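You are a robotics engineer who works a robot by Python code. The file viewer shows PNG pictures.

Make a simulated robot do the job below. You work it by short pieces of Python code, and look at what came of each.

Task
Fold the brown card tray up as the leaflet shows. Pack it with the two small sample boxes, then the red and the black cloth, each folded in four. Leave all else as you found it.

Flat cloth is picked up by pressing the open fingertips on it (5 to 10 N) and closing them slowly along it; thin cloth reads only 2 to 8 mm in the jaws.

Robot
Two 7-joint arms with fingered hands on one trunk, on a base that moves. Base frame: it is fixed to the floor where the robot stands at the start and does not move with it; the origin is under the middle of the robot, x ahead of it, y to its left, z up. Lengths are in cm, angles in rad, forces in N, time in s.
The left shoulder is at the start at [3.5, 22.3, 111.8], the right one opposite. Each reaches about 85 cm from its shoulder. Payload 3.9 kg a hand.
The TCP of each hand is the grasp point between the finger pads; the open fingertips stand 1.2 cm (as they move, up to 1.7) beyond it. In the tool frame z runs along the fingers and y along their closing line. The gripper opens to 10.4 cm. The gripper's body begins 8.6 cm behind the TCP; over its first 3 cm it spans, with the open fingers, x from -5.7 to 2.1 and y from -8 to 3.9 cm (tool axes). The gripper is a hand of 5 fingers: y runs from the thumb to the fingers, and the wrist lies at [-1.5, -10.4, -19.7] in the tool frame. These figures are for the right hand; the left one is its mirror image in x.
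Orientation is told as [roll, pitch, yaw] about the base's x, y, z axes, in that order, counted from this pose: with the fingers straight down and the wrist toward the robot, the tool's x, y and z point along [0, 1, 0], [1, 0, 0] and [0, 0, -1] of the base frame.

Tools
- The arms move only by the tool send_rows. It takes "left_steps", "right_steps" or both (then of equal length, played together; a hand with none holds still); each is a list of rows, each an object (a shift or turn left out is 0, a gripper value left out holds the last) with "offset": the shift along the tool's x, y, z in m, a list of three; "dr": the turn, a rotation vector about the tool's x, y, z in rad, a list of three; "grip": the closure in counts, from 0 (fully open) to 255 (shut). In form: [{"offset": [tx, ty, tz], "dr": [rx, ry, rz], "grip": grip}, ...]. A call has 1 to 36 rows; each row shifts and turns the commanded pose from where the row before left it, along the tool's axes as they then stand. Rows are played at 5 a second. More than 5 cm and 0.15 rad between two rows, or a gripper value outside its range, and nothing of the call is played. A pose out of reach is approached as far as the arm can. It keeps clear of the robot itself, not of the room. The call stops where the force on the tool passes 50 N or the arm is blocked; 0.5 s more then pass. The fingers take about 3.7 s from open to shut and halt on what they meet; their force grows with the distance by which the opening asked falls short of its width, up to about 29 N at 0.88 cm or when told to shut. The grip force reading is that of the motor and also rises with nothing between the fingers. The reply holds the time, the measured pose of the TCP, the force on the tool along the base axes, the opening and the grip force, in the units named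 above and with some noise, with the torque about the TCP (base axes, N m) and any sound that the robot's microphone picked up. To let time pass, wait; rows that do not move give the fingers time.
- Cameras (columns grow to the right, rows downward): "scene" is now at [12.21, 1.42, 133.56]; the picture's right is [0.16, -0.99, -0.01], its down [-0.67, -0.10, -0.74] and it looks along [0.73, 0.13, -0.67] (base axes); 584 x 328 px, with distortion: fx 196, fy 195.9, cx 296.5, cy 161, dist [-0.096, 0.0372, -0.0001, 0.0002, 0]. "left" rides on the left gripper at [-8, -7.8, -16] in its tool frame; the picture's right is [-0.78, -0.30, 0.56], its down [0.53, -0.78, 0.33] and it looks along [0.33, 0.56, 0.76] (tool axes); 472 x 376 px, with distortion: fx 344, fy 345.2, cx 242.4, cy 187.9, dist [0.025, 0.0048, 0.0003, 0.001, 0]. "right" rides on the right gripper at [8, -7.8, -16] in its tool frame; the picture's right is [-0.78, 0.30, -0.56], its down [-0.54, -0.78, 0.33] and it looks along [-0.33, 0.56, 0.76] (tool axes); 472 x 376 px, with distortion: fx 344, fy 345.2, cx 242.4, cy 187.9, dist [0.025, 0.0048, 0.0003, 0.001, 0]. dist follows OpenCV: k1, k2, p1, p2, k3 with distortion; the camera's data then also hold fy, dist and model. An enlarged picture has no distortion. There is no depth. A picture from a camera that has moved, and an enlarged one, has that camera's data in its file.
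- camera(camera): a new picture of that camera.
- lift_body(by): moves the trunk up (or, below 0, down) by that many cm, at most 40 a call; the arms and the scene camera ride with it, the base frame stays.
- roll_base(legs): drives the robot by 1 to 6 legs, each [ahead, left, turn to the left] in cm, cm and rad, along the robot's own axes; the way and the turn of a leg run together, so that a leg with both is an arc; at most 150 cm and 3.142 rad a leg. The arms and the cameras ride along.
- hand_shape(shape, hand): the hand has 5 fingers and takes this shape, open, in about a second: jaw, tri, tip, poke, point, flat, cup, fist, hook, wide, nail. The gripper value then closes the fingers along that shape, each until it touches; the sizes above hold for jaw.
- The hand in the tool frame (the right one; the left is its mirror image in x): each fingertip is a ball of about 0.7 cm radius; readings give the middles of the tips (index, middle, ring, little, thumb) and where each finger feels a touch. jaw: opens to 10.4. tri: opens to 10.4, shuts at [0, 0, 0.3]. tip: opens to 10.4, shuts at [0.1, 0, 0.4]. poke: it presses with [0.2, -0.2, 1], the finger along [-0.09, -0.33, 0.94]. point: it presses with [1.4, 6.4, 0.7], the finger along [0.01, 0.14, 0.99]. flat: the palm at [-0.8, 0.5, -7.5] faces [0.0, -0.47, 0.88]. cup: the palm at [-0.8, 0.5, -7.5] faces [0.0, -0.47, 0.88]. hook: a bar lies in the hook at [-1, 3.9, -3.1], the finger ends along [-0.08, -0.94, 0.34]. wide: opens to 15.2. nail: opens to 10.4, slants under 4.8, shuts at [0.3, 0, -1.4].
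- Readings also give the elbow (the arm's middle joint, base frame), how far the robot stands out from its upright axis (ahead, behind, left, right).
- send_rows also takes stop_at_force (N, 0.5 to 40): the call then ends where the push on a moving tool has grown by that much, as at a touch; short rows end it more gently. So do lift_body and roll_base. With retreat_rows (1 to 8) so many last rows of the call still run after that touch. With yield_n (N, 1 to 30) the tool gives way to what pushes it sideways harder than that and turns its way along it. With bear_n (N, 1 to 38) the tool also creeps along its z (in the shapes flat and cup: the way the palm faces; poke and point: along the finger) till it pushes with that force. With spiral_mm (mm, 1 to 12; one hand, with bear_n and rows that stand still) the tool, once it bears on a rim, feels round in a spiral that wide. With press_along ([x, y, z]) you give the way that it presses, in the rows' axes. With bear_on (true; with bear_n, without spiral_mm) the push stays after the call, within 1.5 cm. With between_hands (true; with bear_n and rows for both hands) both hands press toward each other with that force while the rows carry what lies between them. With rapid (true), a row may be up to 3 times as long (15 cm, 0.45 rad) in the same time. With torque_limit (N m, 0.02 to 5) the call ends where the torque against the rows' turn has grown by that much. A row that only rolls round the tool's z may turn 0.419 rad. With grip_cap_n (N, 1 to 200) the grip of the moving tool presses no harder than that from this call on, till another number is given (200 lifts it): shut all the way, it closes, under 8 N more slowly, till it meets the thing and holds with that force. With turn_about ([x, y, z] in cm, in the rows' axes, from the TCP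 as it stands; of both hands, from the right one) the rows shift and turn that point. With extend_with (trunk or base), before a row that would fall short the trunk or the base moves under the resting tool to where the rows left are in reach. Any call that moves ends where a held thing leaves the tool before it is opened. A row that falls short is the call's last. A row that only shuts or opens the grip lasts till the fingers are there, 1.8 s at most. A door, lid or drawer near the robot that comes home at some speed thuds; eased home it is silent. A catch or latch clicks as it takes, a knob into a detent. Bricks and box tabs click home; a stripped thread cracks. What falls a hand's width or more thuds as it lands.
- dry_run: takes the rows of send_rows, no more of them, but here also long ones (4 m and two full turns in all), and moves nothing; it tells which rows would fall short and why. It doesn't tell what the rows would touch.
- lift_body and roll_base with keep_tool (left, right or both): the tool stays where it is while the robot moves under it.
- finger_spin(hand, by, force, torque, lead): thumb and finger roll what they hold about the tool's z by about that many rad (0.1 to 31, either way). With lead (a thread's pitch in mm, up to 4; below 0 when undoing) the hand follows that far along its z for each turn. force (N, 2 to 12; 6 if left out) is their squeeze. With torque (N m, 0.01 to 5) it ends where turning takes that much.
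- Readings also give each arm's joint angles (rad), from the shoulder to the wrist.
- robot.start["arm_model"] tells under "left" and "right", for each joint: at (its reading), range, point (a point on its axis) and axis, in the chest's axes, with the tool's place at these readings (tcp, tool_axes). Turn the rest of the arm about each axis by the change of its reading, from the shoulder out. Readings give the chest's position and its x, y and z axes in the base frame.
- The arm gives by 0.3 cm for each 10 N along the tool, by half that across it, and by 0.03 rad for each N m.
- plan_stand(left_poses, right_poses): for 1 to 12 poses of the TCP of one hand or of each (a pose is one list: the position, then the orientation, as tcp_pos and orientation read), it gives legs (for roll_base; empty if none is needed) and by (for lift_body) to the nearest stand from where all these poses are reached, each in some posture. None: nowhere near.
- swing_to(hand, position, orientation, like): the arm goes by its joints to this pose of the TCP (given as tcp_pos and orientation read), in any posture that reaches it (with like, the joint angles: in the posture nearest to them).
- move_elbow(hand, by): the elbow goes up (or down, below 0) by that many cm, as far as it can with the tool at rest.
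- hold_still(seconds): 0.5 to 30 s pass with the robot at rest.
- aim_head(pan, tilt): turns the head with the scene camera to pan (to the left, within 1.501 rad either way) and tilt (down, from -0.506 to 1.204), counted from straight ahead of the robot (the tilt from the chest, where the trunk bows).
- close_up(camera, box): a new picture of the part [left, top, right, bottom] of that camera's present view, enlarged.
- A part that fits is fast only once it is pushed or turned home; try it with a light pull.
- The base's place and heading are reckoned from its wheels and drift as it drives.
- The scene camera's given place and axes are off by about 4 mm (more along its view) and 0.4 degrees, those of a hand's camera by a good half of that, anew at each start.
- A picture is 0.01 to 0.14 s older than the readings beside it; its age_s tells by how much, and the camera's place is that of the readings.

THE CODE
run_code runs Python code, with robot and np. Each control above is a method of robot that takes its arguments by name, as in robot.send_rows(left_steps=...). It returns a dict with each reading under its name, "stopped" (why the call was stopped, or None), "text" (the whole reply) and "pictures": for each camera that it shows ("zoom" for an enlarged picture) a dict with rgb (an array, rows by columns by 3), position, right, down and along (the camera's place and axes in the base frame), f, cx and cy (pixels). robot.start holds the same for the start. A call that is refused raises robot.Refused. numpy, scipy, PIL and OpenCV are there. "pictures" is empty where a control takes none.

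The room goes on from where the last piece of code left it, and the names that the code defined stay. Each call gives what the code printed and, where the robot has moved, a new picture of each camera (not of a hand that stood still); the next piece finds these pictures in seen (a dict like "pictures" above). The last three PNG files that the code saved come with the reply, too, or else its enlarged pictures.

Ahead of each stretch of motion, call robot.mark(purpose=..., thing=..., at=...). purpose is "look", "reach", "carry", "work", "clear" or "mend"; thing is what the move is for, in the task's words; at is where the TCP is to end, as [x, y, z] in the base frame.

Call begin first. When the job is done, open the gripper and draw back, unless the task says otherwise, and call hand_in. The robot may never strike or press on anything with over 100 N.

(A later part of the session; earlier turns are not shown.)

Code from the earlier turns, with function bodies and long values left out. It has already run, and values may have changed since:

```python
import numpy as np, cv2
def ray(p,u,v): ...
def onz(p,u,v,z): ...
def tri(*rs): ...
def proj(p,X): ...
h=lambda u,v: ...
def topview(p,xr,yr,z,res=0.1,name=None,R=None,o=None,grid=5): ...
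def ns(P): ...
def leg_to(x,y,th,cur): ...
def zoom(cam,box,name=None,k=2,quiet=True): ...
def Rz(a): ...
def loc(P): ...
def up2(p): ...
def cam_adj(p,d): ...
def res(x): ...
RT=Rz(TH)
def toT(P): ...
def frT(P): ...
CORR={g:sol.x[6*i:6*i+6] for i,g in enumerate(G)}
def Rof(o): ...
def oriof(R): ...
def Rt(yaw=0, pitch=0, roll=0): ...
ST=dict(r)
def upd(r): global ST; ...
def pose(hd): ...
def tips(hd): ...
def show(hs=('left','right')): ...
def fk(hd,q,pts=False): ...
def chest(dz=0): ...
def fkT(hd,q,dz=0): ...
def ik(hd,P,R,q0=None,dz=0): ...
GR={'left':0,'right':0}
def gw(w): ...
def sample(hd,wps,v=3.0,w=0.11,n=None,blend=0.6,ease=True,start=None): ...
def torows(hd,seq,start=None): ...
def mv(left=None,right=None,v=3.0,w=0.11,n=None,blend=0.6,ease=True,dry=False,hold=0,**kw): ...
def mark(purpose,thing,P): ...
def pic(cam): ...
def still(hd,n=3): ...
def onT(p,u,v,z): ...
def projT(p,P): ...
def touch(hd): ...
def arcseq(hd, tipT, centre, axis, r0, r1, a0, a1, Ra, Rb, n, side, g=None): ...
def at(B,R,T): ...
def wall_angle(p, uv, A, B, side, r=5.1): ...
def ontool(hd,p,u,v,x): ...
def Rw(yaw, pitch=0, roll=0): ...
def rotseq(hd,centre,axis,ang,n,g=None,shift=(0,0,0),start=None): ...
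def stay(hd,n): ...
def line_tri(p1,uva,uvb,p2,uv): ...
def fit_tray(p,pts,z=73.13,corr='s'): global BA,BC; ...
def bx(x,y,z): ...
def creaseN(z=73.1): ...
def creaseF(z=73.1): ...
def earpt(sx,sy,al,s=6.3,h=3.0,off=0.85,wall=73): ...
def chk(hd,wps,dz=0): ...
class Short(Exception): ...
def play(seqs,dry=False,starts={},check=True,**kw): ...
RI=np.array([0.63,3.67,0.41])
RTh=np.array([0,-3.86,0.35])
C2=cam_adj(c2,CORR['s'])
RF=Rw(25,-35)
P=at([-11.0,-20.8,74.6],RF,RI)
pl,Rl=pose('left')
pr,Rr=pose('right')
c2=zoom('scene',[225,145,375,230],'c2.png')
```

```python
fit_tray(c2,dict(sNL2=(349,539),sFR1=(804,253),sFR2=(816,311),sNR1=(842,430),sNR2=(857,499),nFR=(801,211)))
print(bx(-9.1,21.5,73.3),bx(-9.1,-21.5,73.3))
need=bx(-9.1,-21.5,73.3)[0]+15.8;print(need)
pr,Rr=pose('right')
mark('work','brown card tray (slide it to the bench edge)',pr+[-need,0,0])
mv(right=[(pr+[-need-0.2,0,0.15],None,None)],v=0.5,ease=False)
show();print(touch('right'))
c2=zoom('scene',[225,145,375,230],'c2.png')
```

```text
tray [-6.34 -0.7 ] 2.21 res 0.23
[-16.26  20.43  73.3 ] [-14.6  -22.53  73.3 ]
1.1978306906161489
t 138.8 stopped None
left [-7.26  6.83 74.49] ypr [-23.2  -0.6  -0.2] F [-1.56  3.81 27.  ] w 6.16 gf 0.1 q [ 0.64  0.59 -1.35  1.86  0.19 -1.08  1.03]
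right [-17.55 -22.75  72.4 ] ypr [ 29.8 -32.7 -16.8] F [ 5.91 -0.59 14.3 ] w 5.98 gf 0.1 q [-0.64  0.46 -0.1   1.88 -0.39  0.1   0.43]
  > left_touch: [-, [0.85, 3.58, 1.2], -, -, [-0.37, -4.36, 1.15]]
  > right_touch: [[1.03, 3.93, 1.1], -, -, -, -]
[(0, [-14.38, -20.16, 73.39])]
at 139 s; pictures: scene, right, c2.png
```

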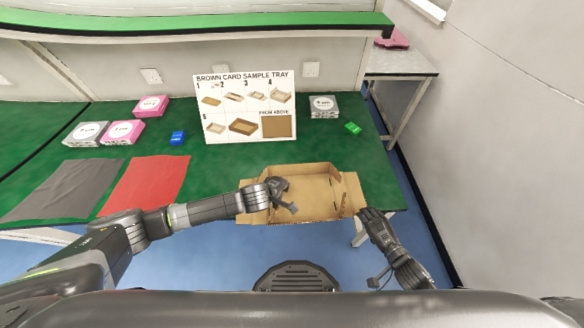

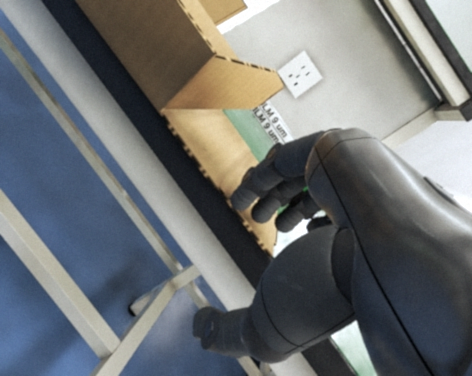

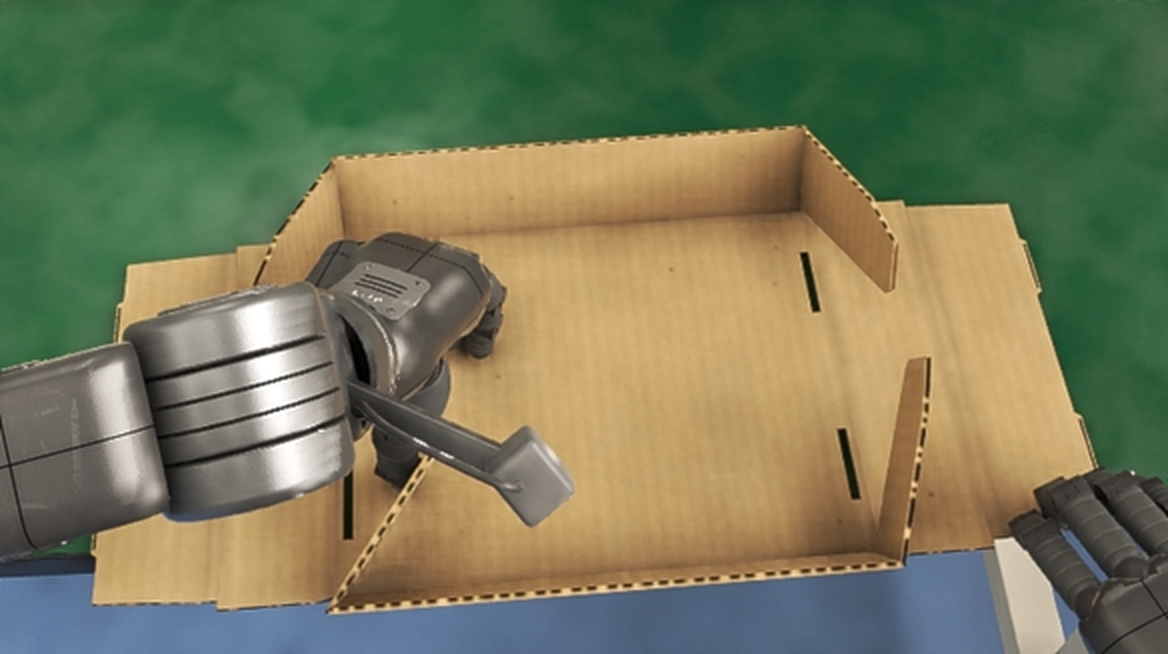

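```python
def endpt(sy,x,r,ang,off=0):
    a=np.radians(ang);return bx(x,sy*(12.8+r*np.cos(a)+off*np.sin(a)),73.15+r*np.sin(a)-off*np.cos(a))
def cstart(hd):
    p,R=pose(hd);F=np.array(ST[hd+'_force'])@RT;return p-0.05*F,R
def mv(left=None,right=None,v=3.0,w=0.11,n=None,blend=0.6,ease=True,dry=False,hold=0,comp=(),**kw):
    W={k:x for k,x in(('left',left),('right',right)) if x is not None}
    s0={k:cstart(k) if k in comp else None for k in W}
    N=n or max(sample(k,x,v,w,None,blend,ease,s0[k])[1] for k,x in W.items())
    seqs={k:sample(k,x,v,w,N,blend,ease,s0[k])[0] for k,x in W.items()}
    for k in seqs: seqs[k]+= [seqs[k][-1]]*hold
    return play(seqs,dry,starts=s0,**kw)
R1=Rw(5,-35)
mark('reach','brown card tray (right end wall)',at([-14.85,-18.2,71.1],R1,RTh))
pr,Rr=pose('right')
mv(right=[(pr+[0,0,0.9],None,None),(at([-17,-18.6,71.1],R1,RTh),R1,None),(at([-14.95,-18.3,71.1],R1,RTh),R1,None)],v=1.6,w=0.11,blend=0.3,comp=['right'])
show();print(tips('right')[4],touch('right'))
```

```text
t 141.5 stopped None
left [-7.32  6.88 74.49] ypr [-23.2  -0.5  -0.2] F [-2.2   3.99 27.3 ] w 6.01 gf 0.1 q [ 0.64  0.59 -1.35  1.87  0.19 -1.08  1.03]
right [-12.08 -18.16  73.25] ypr [  6.9 -33.2  -4.4] F [ 0.16 -0.42  0.6 ] w 6.05 gf 0.0 q [-0.5   0.16 -0.13  1.9  -0.39 -0.16  0.42]
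  > left_touch: [-, [1.01, 3.74, 1.22], -, -, [-0.44, -4.3, 1.16]]
[-15.01 -18.56  70.96] []
at 142 s; pictures: scene, right
```

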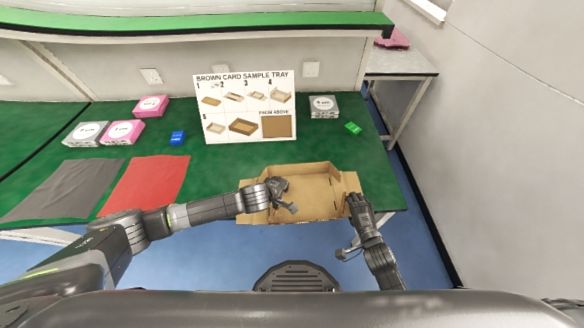

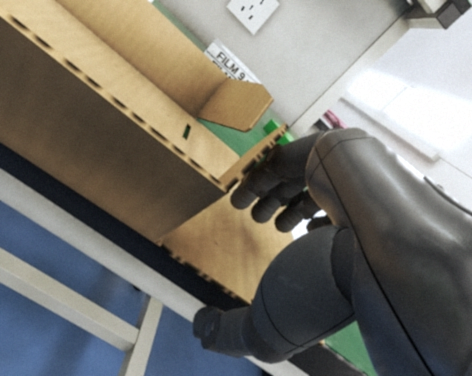

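```python
mark('work','brown card tray (right end wall)',at(endpt(-1,-8.2,9.8,92),RF,RTh))
mv(right=[(at([-14.7,-18.3,72.0],R1,RTh),R1,None),(at([-14.55,-18.2,73.9],R1,RTh),R1,None)],v=0.6,blend=0.2,ease=False,stop_at_force=14)
show();print(tips('right')[4],touch('right'))
c2=zoom('scene',[225,145,375,230],'c2.png')
```

```text
t 143.3 stopped None
left [-7.31  6.85 74.53] ypr [-23.2  -0.6  -0.2] F [-2.31  4.62 27.7 ] w 5.98 gf 0.1 q [ 0.64  0.59 -1.34  1.87  0.19 -1.08  1.03]
right [-11.66 -17.88  76.32] ypr [  5.8 -35.1  -3.3] F [-1.57 -1.15 -4.  ] w 6.34 gf 0.1 q [-0.51  0.17 -0.13  1.99 -0.37 -0.21  0.42]
  > left_touch: [[-1.01, 3.86, 1.28], [0.76, 3.76, 1.22], -, -, [-0.46, -4.32, 1.05]]
  > right_touch: [-, -, -, -, [0.04, -3.67, -0.55]]
[-14.75 -18.22  73.69] [(4, [-14.96, -18.14, 74.66])]
at 143 s; pictures: scene, right, c2.png
```

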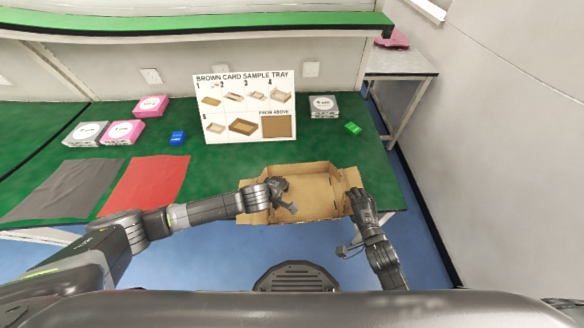

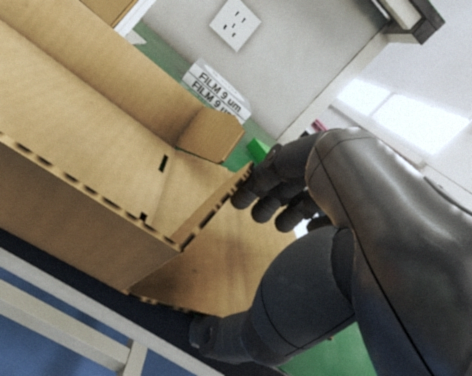

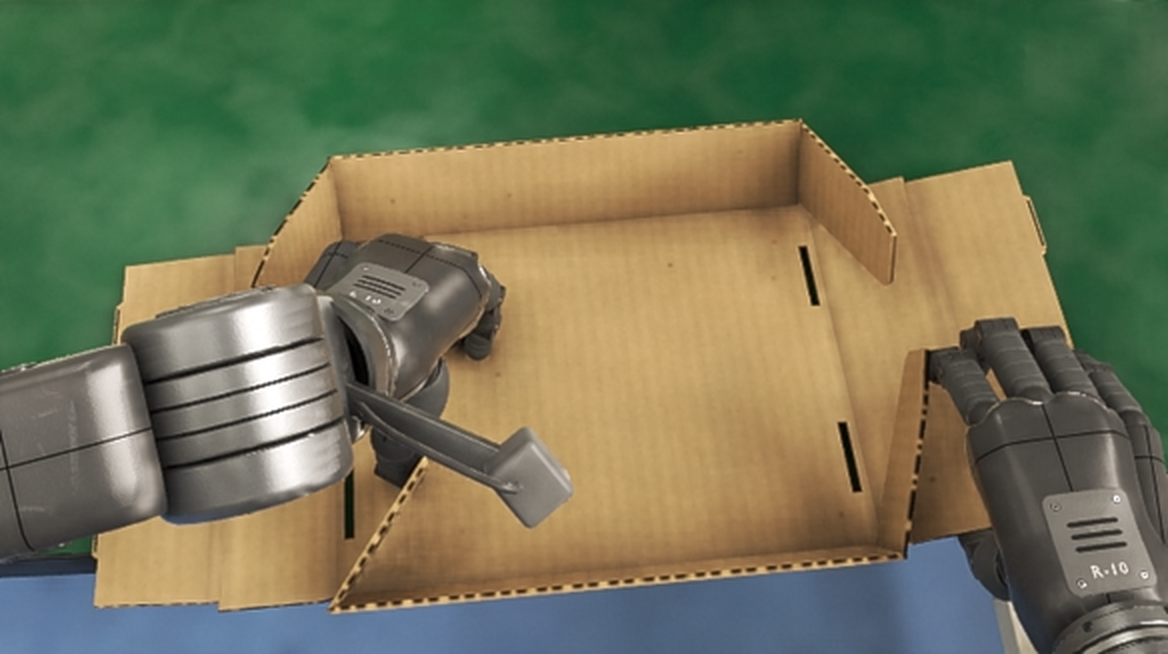

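```python
wp=[(at(endpt(-1,-8.3,6.8,13),Rw(10,-35),RTh),Rw(10,-35),None),(at(endpt(-1,-7.8,9.4,20),Rw(20,-35),RTh),Rw(20,-35),None)]
wp+=[(at(endpt(-1,-7.8,9.7,a),RF,RTh),RF,None) for a in(32,44,56)]
mv(right=wp,v=1.6,blend=0.3)
show();print(tips('right')[4],touch('right'))
c1=zoom('scene',[225,140,375,230],'c1.png')
```

```text
t 146.5 stopped None
left [-7.22  6.49 74.49] ypr [-22.9  -0.8  -0.5] F [ 1.34 -2.55 23.8 ] w 5.83 gf 0.1 q [ 0.64  0.58 -1.34  1.86  0.18 -1.08  1.04]
right [-10.63 -17.62  83.53] ypr [ 29.7 -31.4 -16.3] F [-0.04 -0.5   0.6 ] w 6.05 gf 0.1 q [-0.39  0.64 -0.31  2.22 -0.19 -0.45  0.39]
  > left_touch: [-, [1.07, 3.64, 1.22], -, -, [-0.39, -4.09, 1.04]]
[-13.33 -19.21  81.27] []
at 146 s; pictures: scene, right, left, c1.png
```

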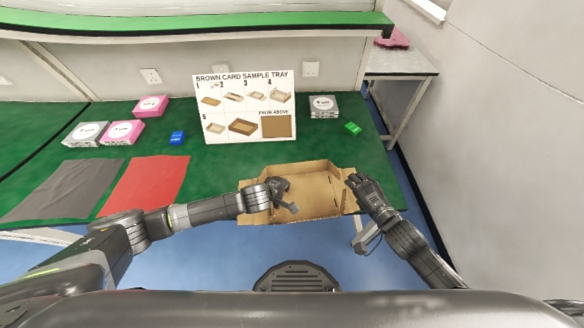

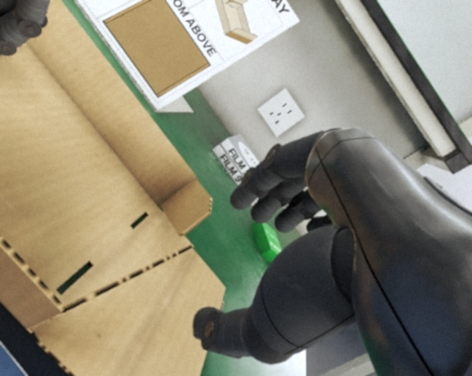

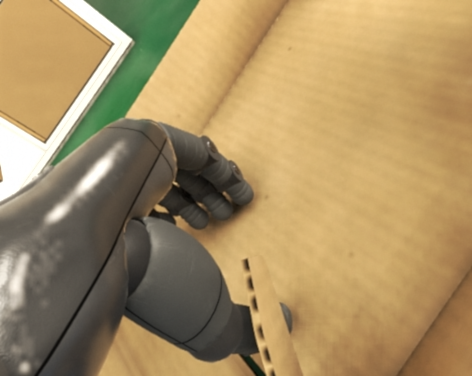

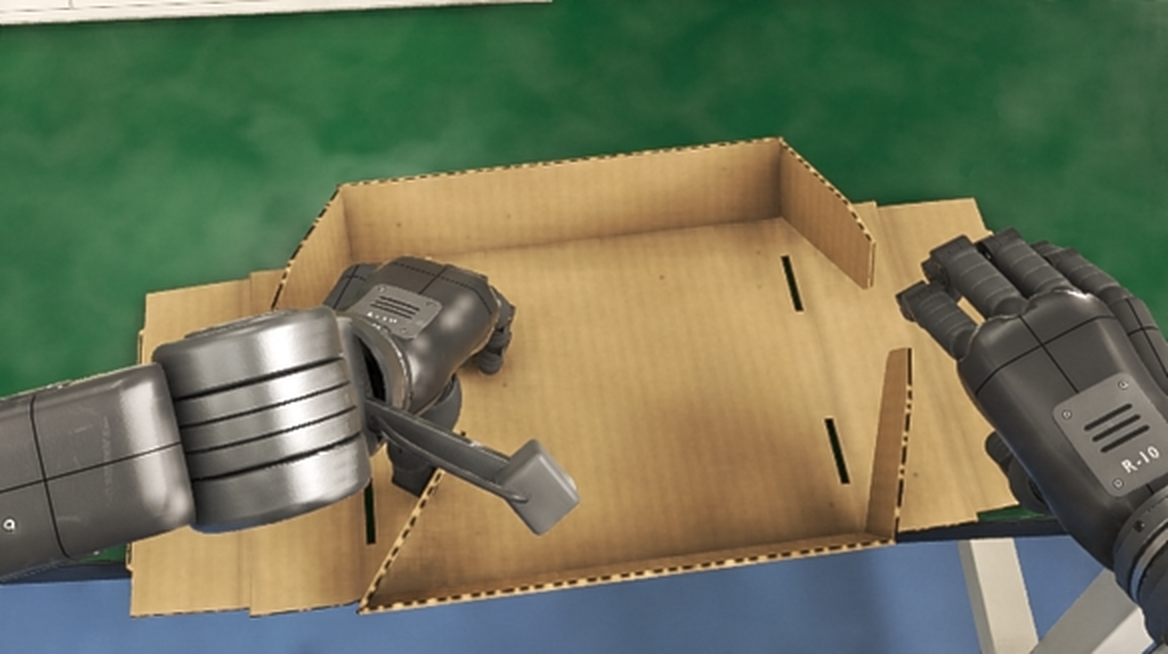

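```python
fit_tray(c1,dict(sNL2=(372,543),sFR1=(785,257),sFR2=(799,310),sNR1=(829,419),sNR2=(846,483),nFR=(780,216)))
print(bx(-9.1,22.8,73.3),bx(-9.1,-21.5,73.3))
HR=bx(-0.3,-6.3,75.2);RH=Rt(42)
mark('reach','brown card tray (hold the base down)',HR-[0,0,0.8])
mv(right=[(HR+[-1,-3,8],Rt(40,-8),0),(HR+[0,0,5],RH,0),(HR,RH,0)],v=3,blend=0.4)
mv(right=[(HR-[0,0,1.5],None,None)],v=0.4,ease=False,stop_at_force=10)
upd(robot.send_rows(right_steps=still('right',2),bear_n=28,bear_on=True))
show();print(touch('right'))
pl,Rl=pose('left')
mark('reach','brown card tray (left end wall)',[-14,20,82])
mv(left=[(pl+[0.5,0,7.5],None,None),([-11,19,84],Rw(-30,-15),None)],v=3,blend=0.4,comp=['left'])
upd(robot.hand_shape(shape='nail',hand='left'));GR['left']=0
show()
c1=zoom('scene',[225,140,375,230],'c1.png')
```

```text
tray [-5.62 -0.93] 4.99 res 0.16
[-16.67  20.99  73.3 ] [-12.82 -23.14  73.3 ]
t 152.2 stopped None
left [-7.24  6.48 74.52] ypr [-23.2  -0.7  -0.6] F [ 2.33 -3.7  25.7 ] w 6.01 gf 0.1 q [ 0.64  0.58 -1.34  1.86  0.19 -1.07  1.04]
right [-5.09 -7.04 74.21] ypr [41.9 -1.6 -0.4] F [-2.43 -2.12 18.9 ] w 9.79 gf 0.0 q [ 0.41  0.55 -0.89  1.73  0.59 -0.9   0.08]
  > left_touch: [-, [1.07, 3.69, 1.2], -, -, [-0.42, -4.09, 1.04]]
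  > right_touch: [-, [-0.83, 6.08, 1.07], -, -, [-0.02, -6.11, 0.66]]
[(1, [0.02, -3.58, 73.32]), (4, [-9.61, -11.12, 73.38])]
t 156.5 stopped None
left [-11.04  19.27  83.81] ypr [-31.1 -12.7   8. ] F [ 0.24 -0.48  0.1 ] w 9.94 gf 0.1 q [ 0.54  1.13 -1.3   2.33 -0.04 -0.91  1.05]
right [-4.92 -6.96 74.21] ypr [41.9 -1.8 -0.5] F [-3.94 -4.4  25.7 ] w 9.59 gf 0.0 q [ 0.41  0.55 -0.89  1.73  0.59 -0.9   0.07]
  > right_touch: [-, [-0.82, 6.43, 1.12], -, -, [0.29, -6.67, 0.69]]
at 157 s; pictures: scene, right, left, c1.png
```

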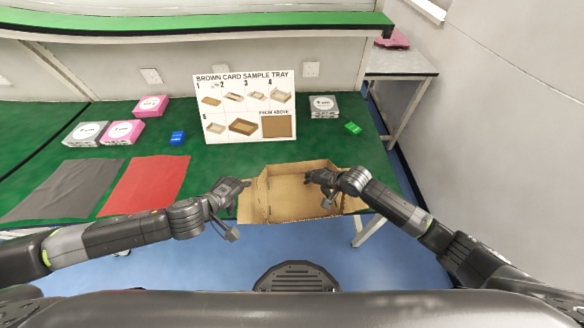

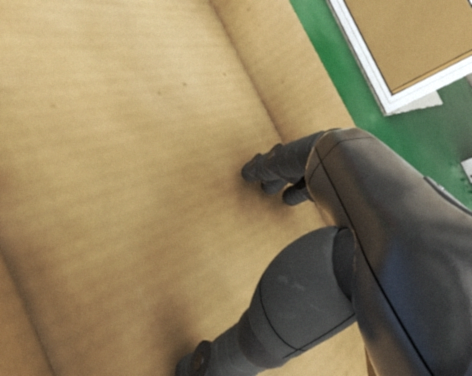

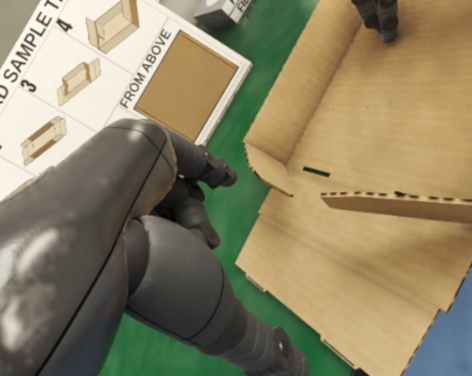

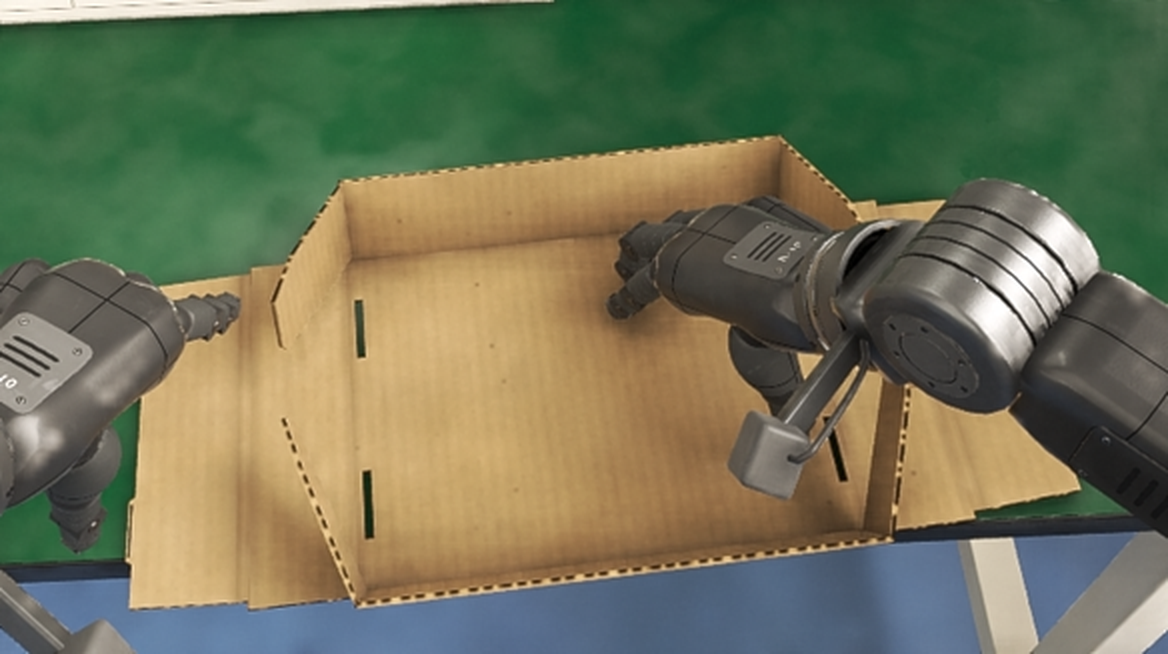

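```python
fit_tray(c1,dict(sNL1=(367,471),sNL2=(370,538),sFL1=(359,300),sFL2=(362,357),sNR2=(844,481)))
LTN=np.array([-0.23,-2.71,-1.53])
HP=dict(idx=(-0.19,2.71,-1.39,.85),idxD=(-0.2,3.71,-1.97,.85),mD=(1.0,-0.15,-3.0,.85),mP=(1.0,2.73,-3.07,.85),rD=(2.6,-0.3,-3.6,.85),lD=(4.0,-0.3,-4.5,.8),thIP=(-0.2,-5.24,-2.13,.9))
def flapclear(sy,P,R,phi,HP):
    out={}
    for k,v in HP.items():
        q=P+R@np.array(v[:3]);b=Rz(-BA)@(q-np.r_[BC,0]);y=sy*b[1]-12.8;z=b[2]-73.15;a=np.radians(phi)
        r_=y*np.cos(a)+z*np.sin(a);n_=-y*np.sin(a)+z*np.cos(a)
        out[k]=round(float(np.linalg.norm([max(0,r_-11.3),max(0,abs(b[0])-9.1),max(0,abs(n_)-0.15)])-v[3]),1)
    return out
plan=[]
for a,yw,pt,x in[(-6.5,-35,-30,-7.8),(10,-38,-30,-7.7),(25,-45,-30,-7.5),(40,-52,-28,-7.2),(55,-60,-26,-7),(70,-66,-24,-7),(83,-70,-22,-7),(94,-72,-20,-7)]:
    R=Rt(yw,pt);P=at(endpt(1,x,10.2,a),R,LTN);plan.append((P,R,None));print(a,P,flapclear(1,P,R,a+5,HP))
R=plan[0][1];P=plan[0][0]
mark('reach','brown card tray (left end wall)',P)
back=np.array([-2.3,1.5,0])
mv(left=[(P+back+[0,0,5],R,gw(5)),(P+back,R,gw(4)),(P,R,gw(4))],v=2.5,blend=0.3)
show();print(tips('left')[[0,4]],touch('left'))
```

```text
tray [-5.4  -0.82] 4.56 res 0.02
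-6.5 [-12.32  19.83  72.03] {'idx': 0.6, 'idxD': 1.6, 'mD': 0.7, 'mP': 2.1, 'rD': 1.2, 'lD': 2.5, 'thIP': 0.7}
10 [-12.3   19.61  74.95] {'idx': 1.4, 'idxD': 2.5, 'mD': 0.6, 'mP': 2.5, 'rD': 0.9, 'lD': 2.3, 'thIP': 1.1}
25 [-12.27  18.52  77.49] {'idx': 2.2, 'idxD': 3.2, 'mD': 0.5, 'mP': 2.7, 'rD': 0.8, 'lD': 2.1, 'thIP': 1.4}
40 [-12.12  16.85  79.63] {'idx': 2.7, 'idxD': 3.7, 'mD': 0.3, 'mP': 2.8, 'rD': 0.7, 'lD': 2.0, 'thIP': 1.8}
55 [-12.11  14.64  81.32] {'idx': 3.1, 'idxD': 4.1, 'mD': 0.3, 'mP': 2.9, 'rD': 0.6, 'lD': 1.8, 'thIP': 2.1}
70 [-12.21  12.13  82.44] {'idx': 3.2, 'idxD': 4.1, 'mD': 0.3, 'mP': 2.9, 'rD': 0.7, 'lD': 1.8, 'thIP': 2.3}
83 [-12.23   9.8   82.87] {'idx': 3.1, 'idxD': 4.0, 'mD': 0.4, 'mP': 2.9, 'rD': 0.8, 'lD': 1.8, 'thIP': 2.3}
94 [-12.18   7.83  82.81] {'idx': 3.0, 'idxD': 4.0, 'mD': 0.5, 'mP': 2.9, 'rD': 0.9, 'lD': 1.9, 'thIP': 2.3}
t 160.4 stopped None
left [-12.32  19.8   72.06] ypr [-35.  -29.8  -0.1] F [ 0.64 -0.04  0.2 ] w 3.74 gf 9.3 q [ 0.04  0.99 -1.04  1.83 -1.43 -0.36  2.16]
right [-4.86 -6.88 74.22] ypr [41.6 -1.8 -0.5] F [-0.32 -1.86 26.3 ] w 9.57 gf 0.0 q [ 0.41  0.54 -0.89  1.73  0.59 -0.89  0.08]
  > right_touch: [-, [-0.86, 6.22, 1.05], -, -, [0.29, -6.62, 0.68]]
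[[-11.01  18.56  74.37]
 [-14.69  21.36  72.2 ]] []
at 161 s; pictures: scene, left
```

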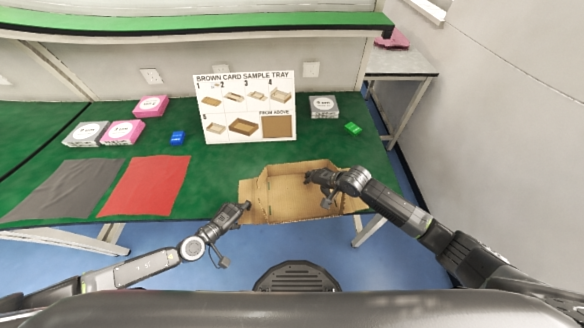

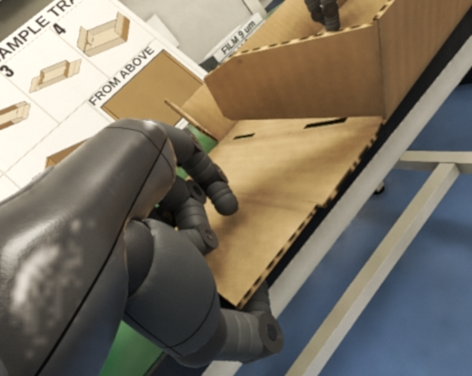

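```python
mark('work','brown card tray (left end wall)',plan[-1][0])
mv(left=plan[1:5],v=1.6,blend=0.3)
show();print(tips('left')[[0,4]],touch('left'))
c1=zoom('scene',[220,140,370,230],'c1.png')
```

```text
t 163.2 stopped None
left [-12.12  14.68  81.26] ypr [-59.7 -26.2   0.3] F [ 0.   1.2 -1.3] w 4.18 gf 0.1 q [ 0.69  1.15 -1.52  2.03 -0.99 -0.05  1.86]
right [-4.79 -6.84 74.24] ypr [41.6 -2.  -0.6] F [-1.77 -2.58 28.8 ] w 9.57 gf 0.0 q [ 0.41  0.54 -0.89  1.73  0.59 -0.89  0.08]
  > left_touch: [-, -, -, -, [-0.59, -2.09, -1.19]]
  > right_touch: [-, [-0.81, 6.19, 1.16], -, -, [0.33, -6.58, 0.73]]
[[-11.43  12.95  83.72]
 [-13.86  17.33  81.48]] [(4, [-13.84, 16.45, 81.4])]
at 163 s; pictures: scene, left, c1.png
```

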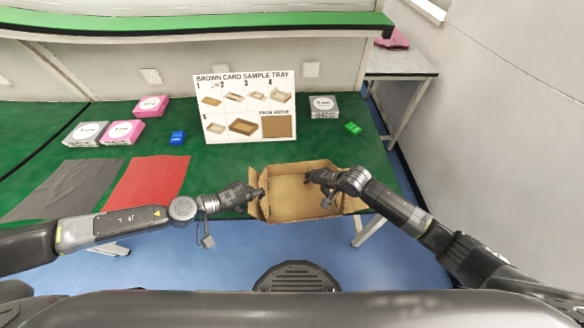

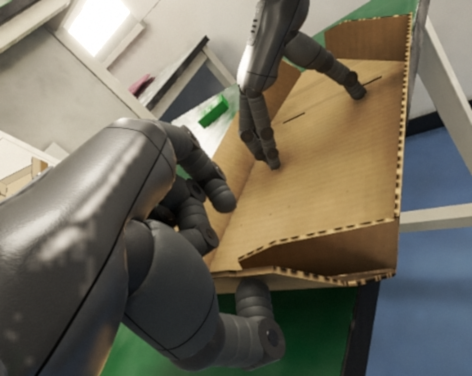

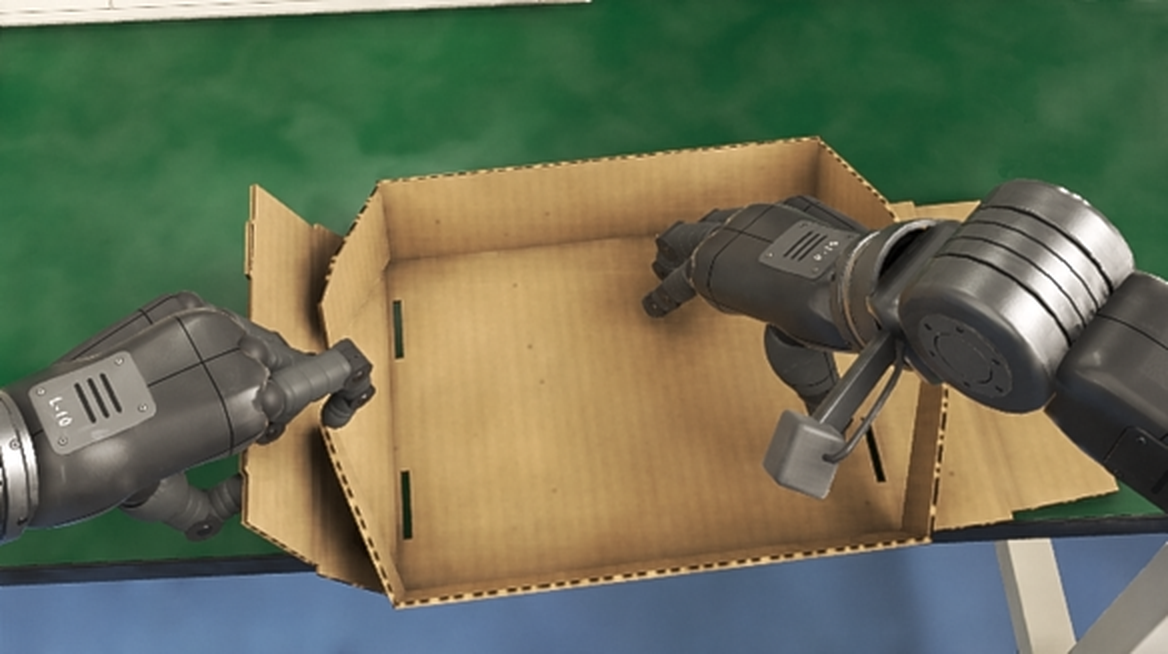

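```python
mv(left=plan[5:],v=1.4,blend=0.3)
show();print(tips('left')[[0,4]],touch('left'))
c1=zoom('scene',[220,140,370,230],'c1.png')
```

```text
t 167.3 stopped None
left [-12.16   7.95  82.84] ypr [-72.3 -20.   -0.2] F [0.25 1.93 0.  ] w 4.18 gf 0.0 q [ 1.38  0.87 -2.18  2.02 -0.69 -0.12  1.81]
right [-4.78 -6.86 74.23] ypr [41.6 -2.  -0.5] F [-1.13 -2.61 28.7 ] w 9.57 gf 0.0 q [ 0.41  0.54 -0.89  1.73  0.59 -0.89  0.08]
  > left_touch: [-, -, -, -, [-1.05, -2.29, -0.91]]
  > right_touch: [-, [-0.76, 6.21, 1.09], -, -, [0.36, -6.8, 0.74]]
[[-11.78   5.88  85.09]
 [-13.49  10.83  83.39]] [(4, [-13.91, 9.98, 82.92])]
at 167 s; pictures: scene, left, c1.png
```

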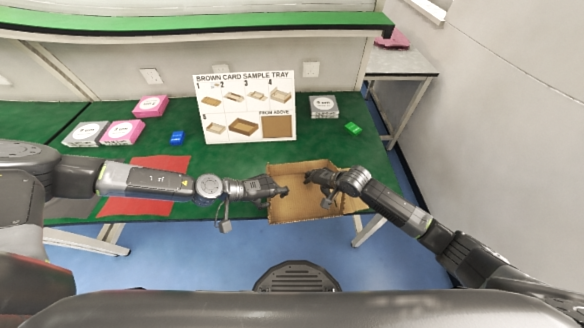

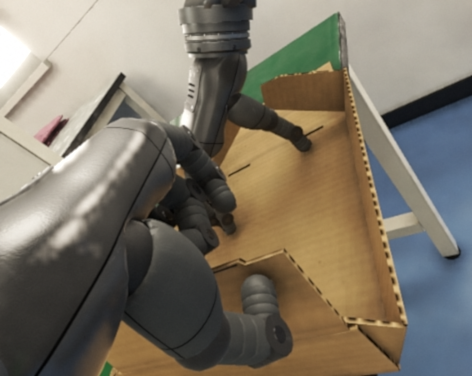

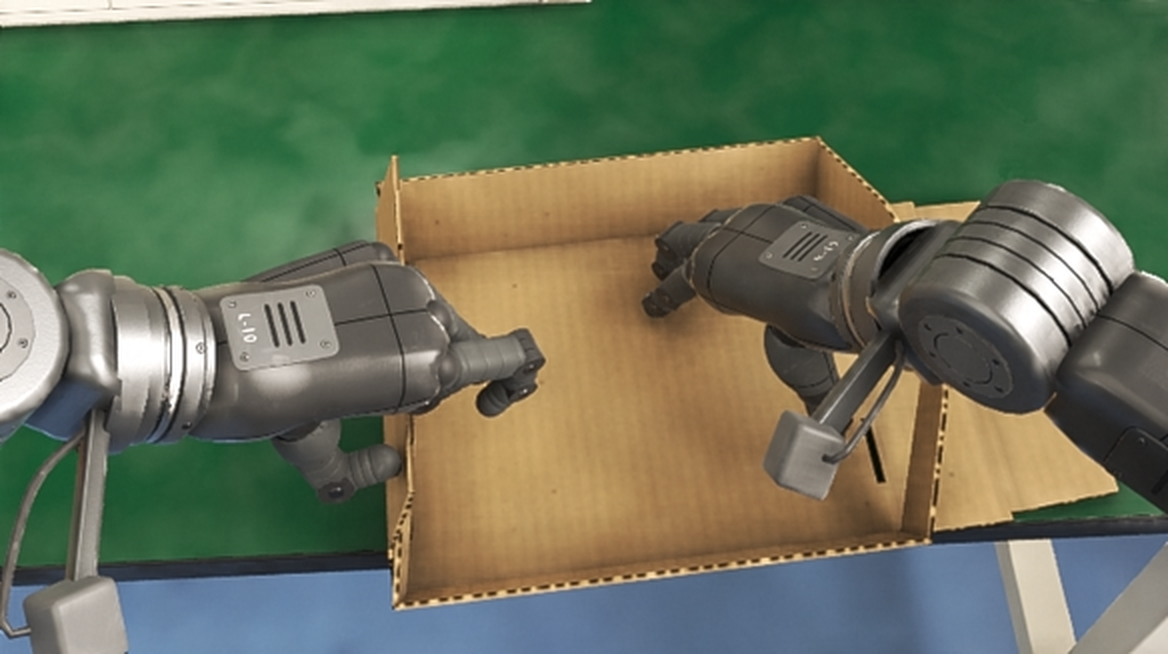

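```python
LMo=np.array([1.08,5.86,0.37])
YB=np.degrees(BA)
RJ=Rt(-90+YB,-20)
P0=at(endpt(1,0,13.5,50),RJ,LMo)
mark('reach','brown card tray (left inner wall)',at(endpt(1,0,10.0,42),RJ,LMo))
mv(left=[(at(endpt(1,-6.5,10.3,70),Rt(-75,-20),LTN),Rt(-75,-20),None),(at(endpt(1,-5,10.8,48),Rt(-80,-20),LTN),Rt(-80,-20),None),(P0+[0,1,2.5],RJ,None)],v=3,blend=0.4)
upd(robot.hand_shape(shape='jaw',hand='left'));GR['left']=0
show();print(tips('left'))
c1=zoom('scene',[220,140,370,230],'c1.png')
```

```text
t 171.7 stopped None
left [-8.71 26.92 84.32] ypr [-85.4 -20.1   0.2] F [ 0.02 -0.28 -0.4 ] w 9.79 gf 0.2 q [ 1.05  1.24 -1.61  1.65 -0.56  0.82  1.35]
right [-4.8  -6.84 74.23] ypr [41.8 -1.9 -0.5] F [-1.57 -2.35 28.9 ] w 9.55 gf 0.0 q [ 0.41  0.54 -0.89  1.73  0.59 -0.89  0.08]
  > right_touch: [-, [-0.71, 6.21, 1.05], -, -, [0.35, -6.66, 0.71]]
[[-8.83 21.37 86.07]
 [-7.2  21.76 85.7 ]
 [-5.6  22.04 86.11]
 [-4.   23.4  87.37]
 [-9.29 32.42 82.1 ]]
at 172 s; pictures: scene, left, c1.png
```

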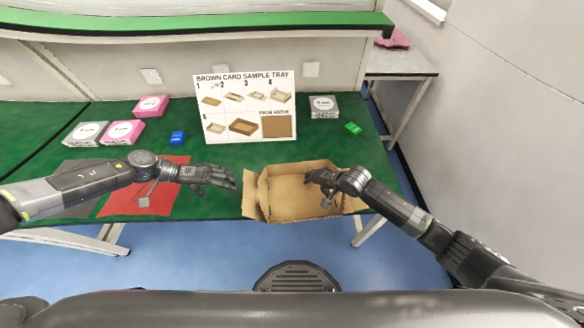

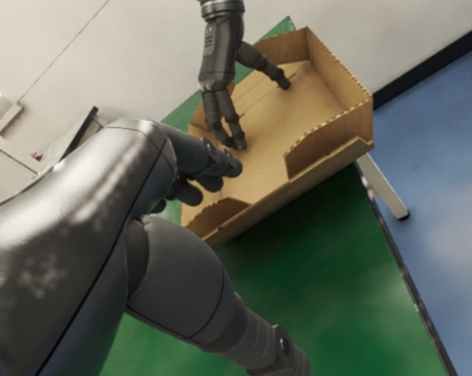

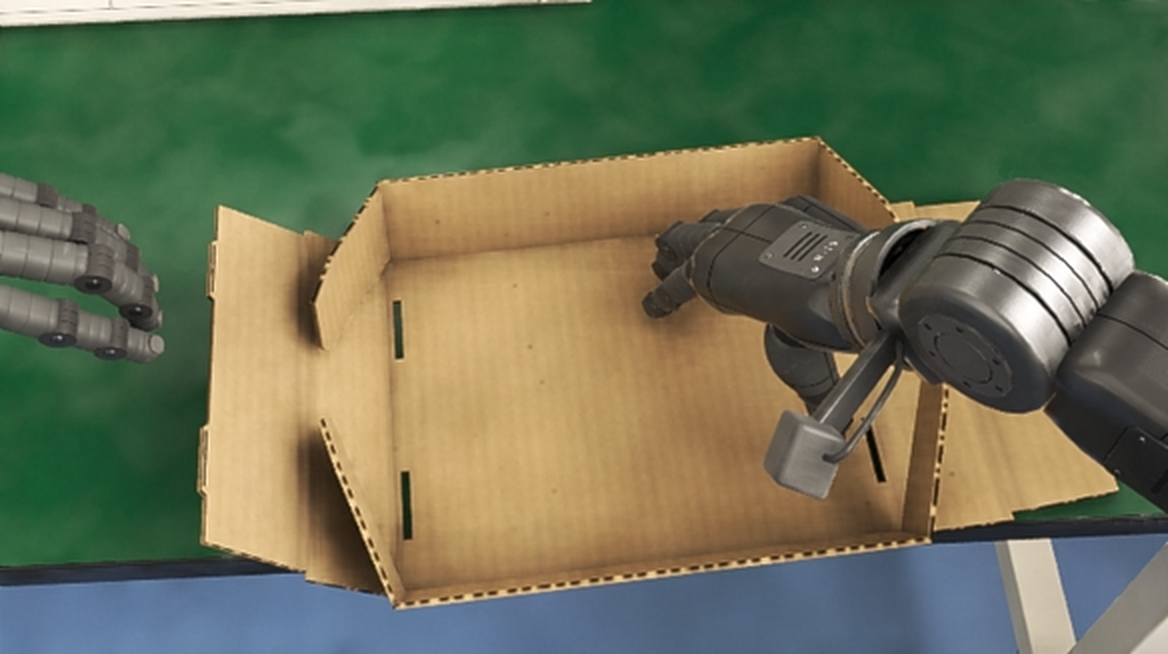

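```python
C1=cam_adj(c1,CORR['s'])
print(wall_angle(C1,(209,360),bx(-9,12.8,73.0),bx(9,12.8,73.0),[0,1,0],r=11.3))
def inpt(sy,x,yin,z): return bx(x,sy*(12.8-yin),z)
LMo=np.array([1.08,5.3,0.4]);g=gw(9.0)
yw=-90+YB
def W(B,pt,g_=g,T=None): R=Rt(yw,pt);return (at(B,R,LMo if T is None else T),R,g_)
mark('work','brown card tray (left inner wall)',W(inpt(1,0,5.0,79.5),-3)[0])
wp=[W(endpt(1,0,13,38),-20),W(endpt(1,0,10.2,38),-20),W(endpt(1,0,10.0,55),-20),W(endpt(1,0,9.9,72),-18),W(endpt(1,0,9.8,88),-15)]
mv(left=wp,v=2.2,blend=0.3)
show();print(ST['left_fingertips'],touch('left'))
wp=[W(inpt(1,0,1.6,82.7),-13),W(inpt(1,0,3.4,82.0),-10),W(inpt(1,0,4.6,80.8),-6),W(inpt(1,0,5.1,79.3),-3)]
mv(left=wp,v=0.55,blend=0.5,ease=False,stop_at_force=16)
show();print(tips('left')[:3],touch('left'))
c1=zoom('scene',[235,145,335,230],'c1.png');c2=zoom('left',[120,60,420,330],'c2.png')
```

```text
[(45.8, [-7.02, 19.8, 81.1]), (-18.2, [-0.72, 23.17, 69.48])]
t 174.7 stopped None
left [-7.94 17.42 82.02] ypr [-85.4 -15.1   0.1] F [-0.13  1.06 -0.2 ] w 8.91 gf 0.0 q [ 1.17  1.03 -1.77  1.74 -0.8   0.55  1.68]
right [-4.81 -6.85 74.24] ypr [41.8 -2.  -0.5] F [-1.97 -2.8  29.  ] w 9.57 gf 0.0 q [ 0.41  0.54 -0.89  1.73  0.59 -0.89  0.08]
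  > left_touch: [-, [1.11, 6.49, -0.5], -, -, -]
  > right_touch: [-, [-0.86, 6.16, 1.14], -, -, [0.24, -6.59, 0.71]]
[[-0.56, 5.29, 0.4], [1.11, 5.07, 0.46], [2.74, 5.32, -0.01], [4.13, 5.03, -1.61], [0.04, -5.32, 0.27]] [(1, [-6.35, 11.39, 84.19])]
t 178.2 stopped None
left [-7.46 11.96 79.81] ypr [-85.3  -3.8   0.1] F [-0.91  2.43  9.9 ] w 8.91 gf 0.1 q [ 1.44  0.76 -2.13  1.75 -1.13  0.35  2.21]
right [-4.83 -6.85 74.23] ypr [41.8 -1.9 -0.5] F [-1.1  -1.83 28.7 ] w 9.55 gf 0.0 q [ 0.41  0.54 -0.89  1.73  0.59 -0.89  0.07]
  > left_touch: [-, [0.92, 5.3, 1.08], -, -, -]
  > right_touch: [-, [-0.72, 6.17, 1.08], -, -, [0.34, -6.57, 0.67]]
[[-7.58  6.63 79.76]
 [-5.91  6.81 79.86]
 [-4.29  6.9  80.18]] [(1, [-6.1, 6.69, 79.08])]
at 179 s; pictures: scene, left, c1.png, c2.png
```

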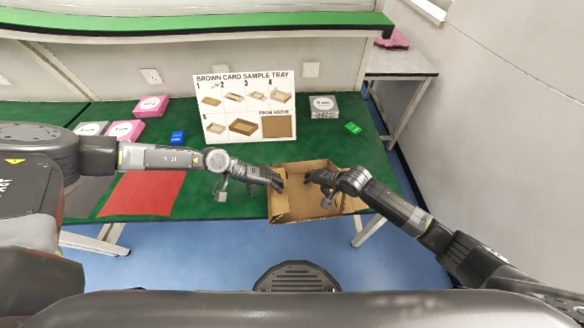

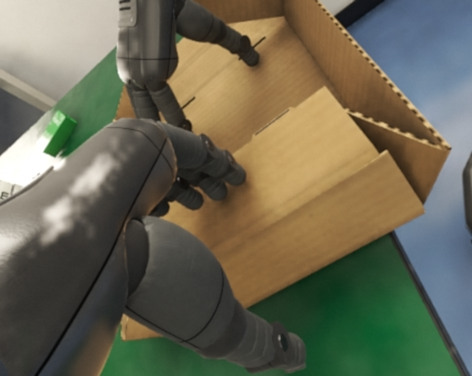

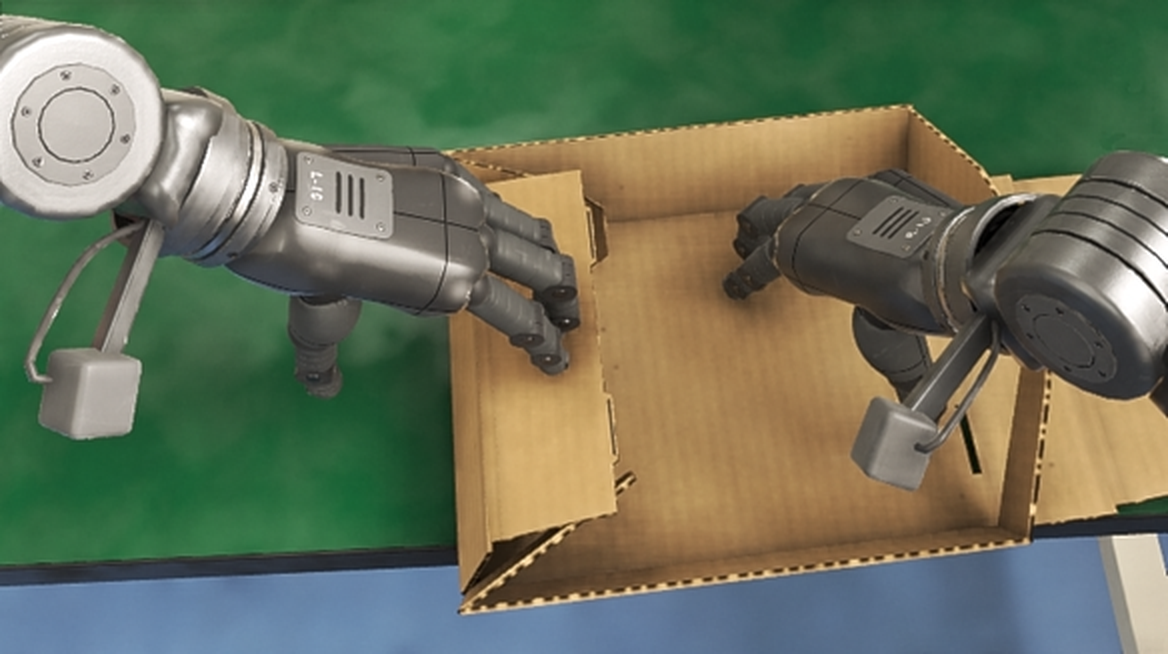

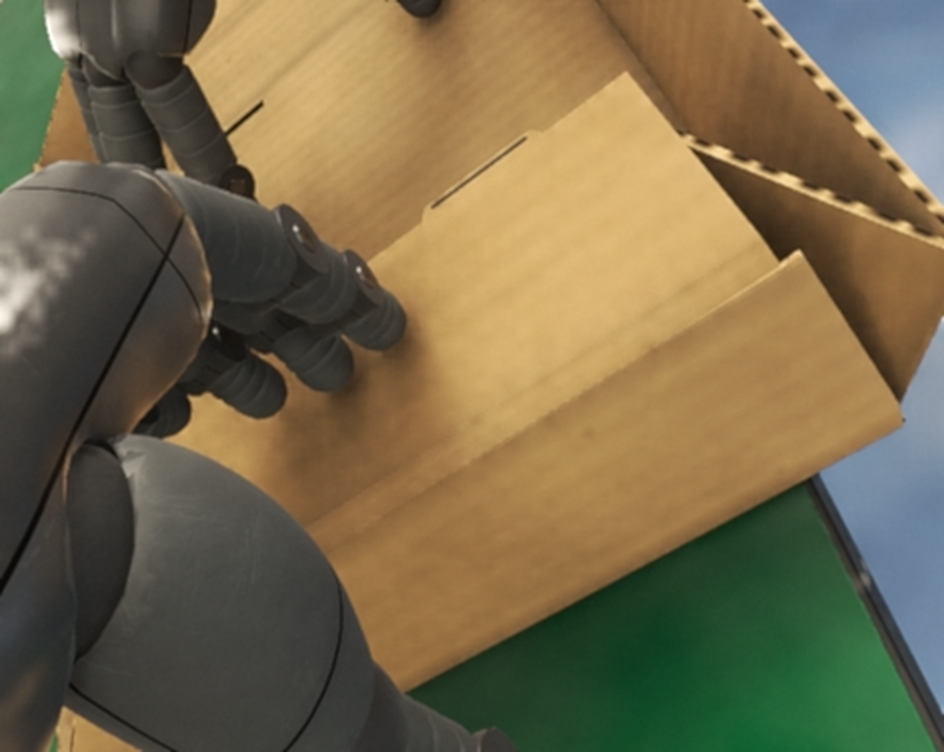

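```python
def tobox(P): return Rz(-BA)@(np.array(P)-np.r_[BC,0])
def tri2(pa,uva,pb,uvb,ca='s',cb='l'):
    X,e=tri(ray(cam_adj(pa,CORR[ca]),*uva),ray(cam_adj(pb,CORR[cb]),*uvb));return tobox(toT(X)+[0,0,0.17]).round(2),round(e[0],2)
print('outer top',tri2(c1,(490,553),c2,(802,252)))
print('inner corner',tri2(c1,(616,512),c2,(627,72)))
print('outer foot',tri2(c1,(461,597),c2,(902,421)))
print('tab',tri2(c1,(619,453),c2,(527,131)))
print(tobox(tips('left')[1]))
```

```text
outer top (array([-9.99, 11.12, 78.39]), 0.07)
inner corner (array([-9.25,  5.48, 79.5 ]), 0.05)
outer foot (array([-9.9 , 12.96, 73.25]), 0.0)
tab (array([-6.65,  5.09, 79.55]), 0.13)
[ 0.1   7.64 79.86]
at 179 s; pictures: none, as the robot has not moved
```

```python
pl,Rl=pose('left');out=Rz(BA)@[0,1,0]
mv(left=[(pl+1.2*out+[0,0,0.7],None,None),(pl+2.5*out+[0,0,0.75],None,None)],v=0.6,blend=0.5,ease=False)
show();print(tobox(tips('left')[1]),touch('left'))
c1=zoom('scene',[235,145,335,230],'c1.png');c2=zoom('left',[120,60,420,330],'c2.png')
```

```text
t 182.4 stopped None
left [-7.71 14.38 80.37] ypr [-85.3  -3.2  -0.1] F [-0.02  0.42  3.4 ] w 8.95 gf 0.0 q [ 1.44  0.83 -2.11  1.77 -1.11  0.4   2.15]
right [-4.83 -6.84 74.24] ypr [41.9 -2.  -0.5] F [-1.93 -2.3  29.  ] w 9.55 gf 0.0 q [ 0.41  0.54 -0.89  1.73  0.59 -0.89  0.07]
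  > left_touch: [[-1.03, 5.79, 1.0], [0.78, 5.2, 1.33], -, -, -]
  > right_touch: [-, [-0.83, 6.15, 1.07], -, -, [0.35, -6.57, 0.71]]
[-0.01 10.15 80.19] [(0, [-8.26, 8.48, 79.7]), (1, [-6.51, 9.2, 79.33])]
at 183 s; pictures: scene, left, c1.png, c2.png
```

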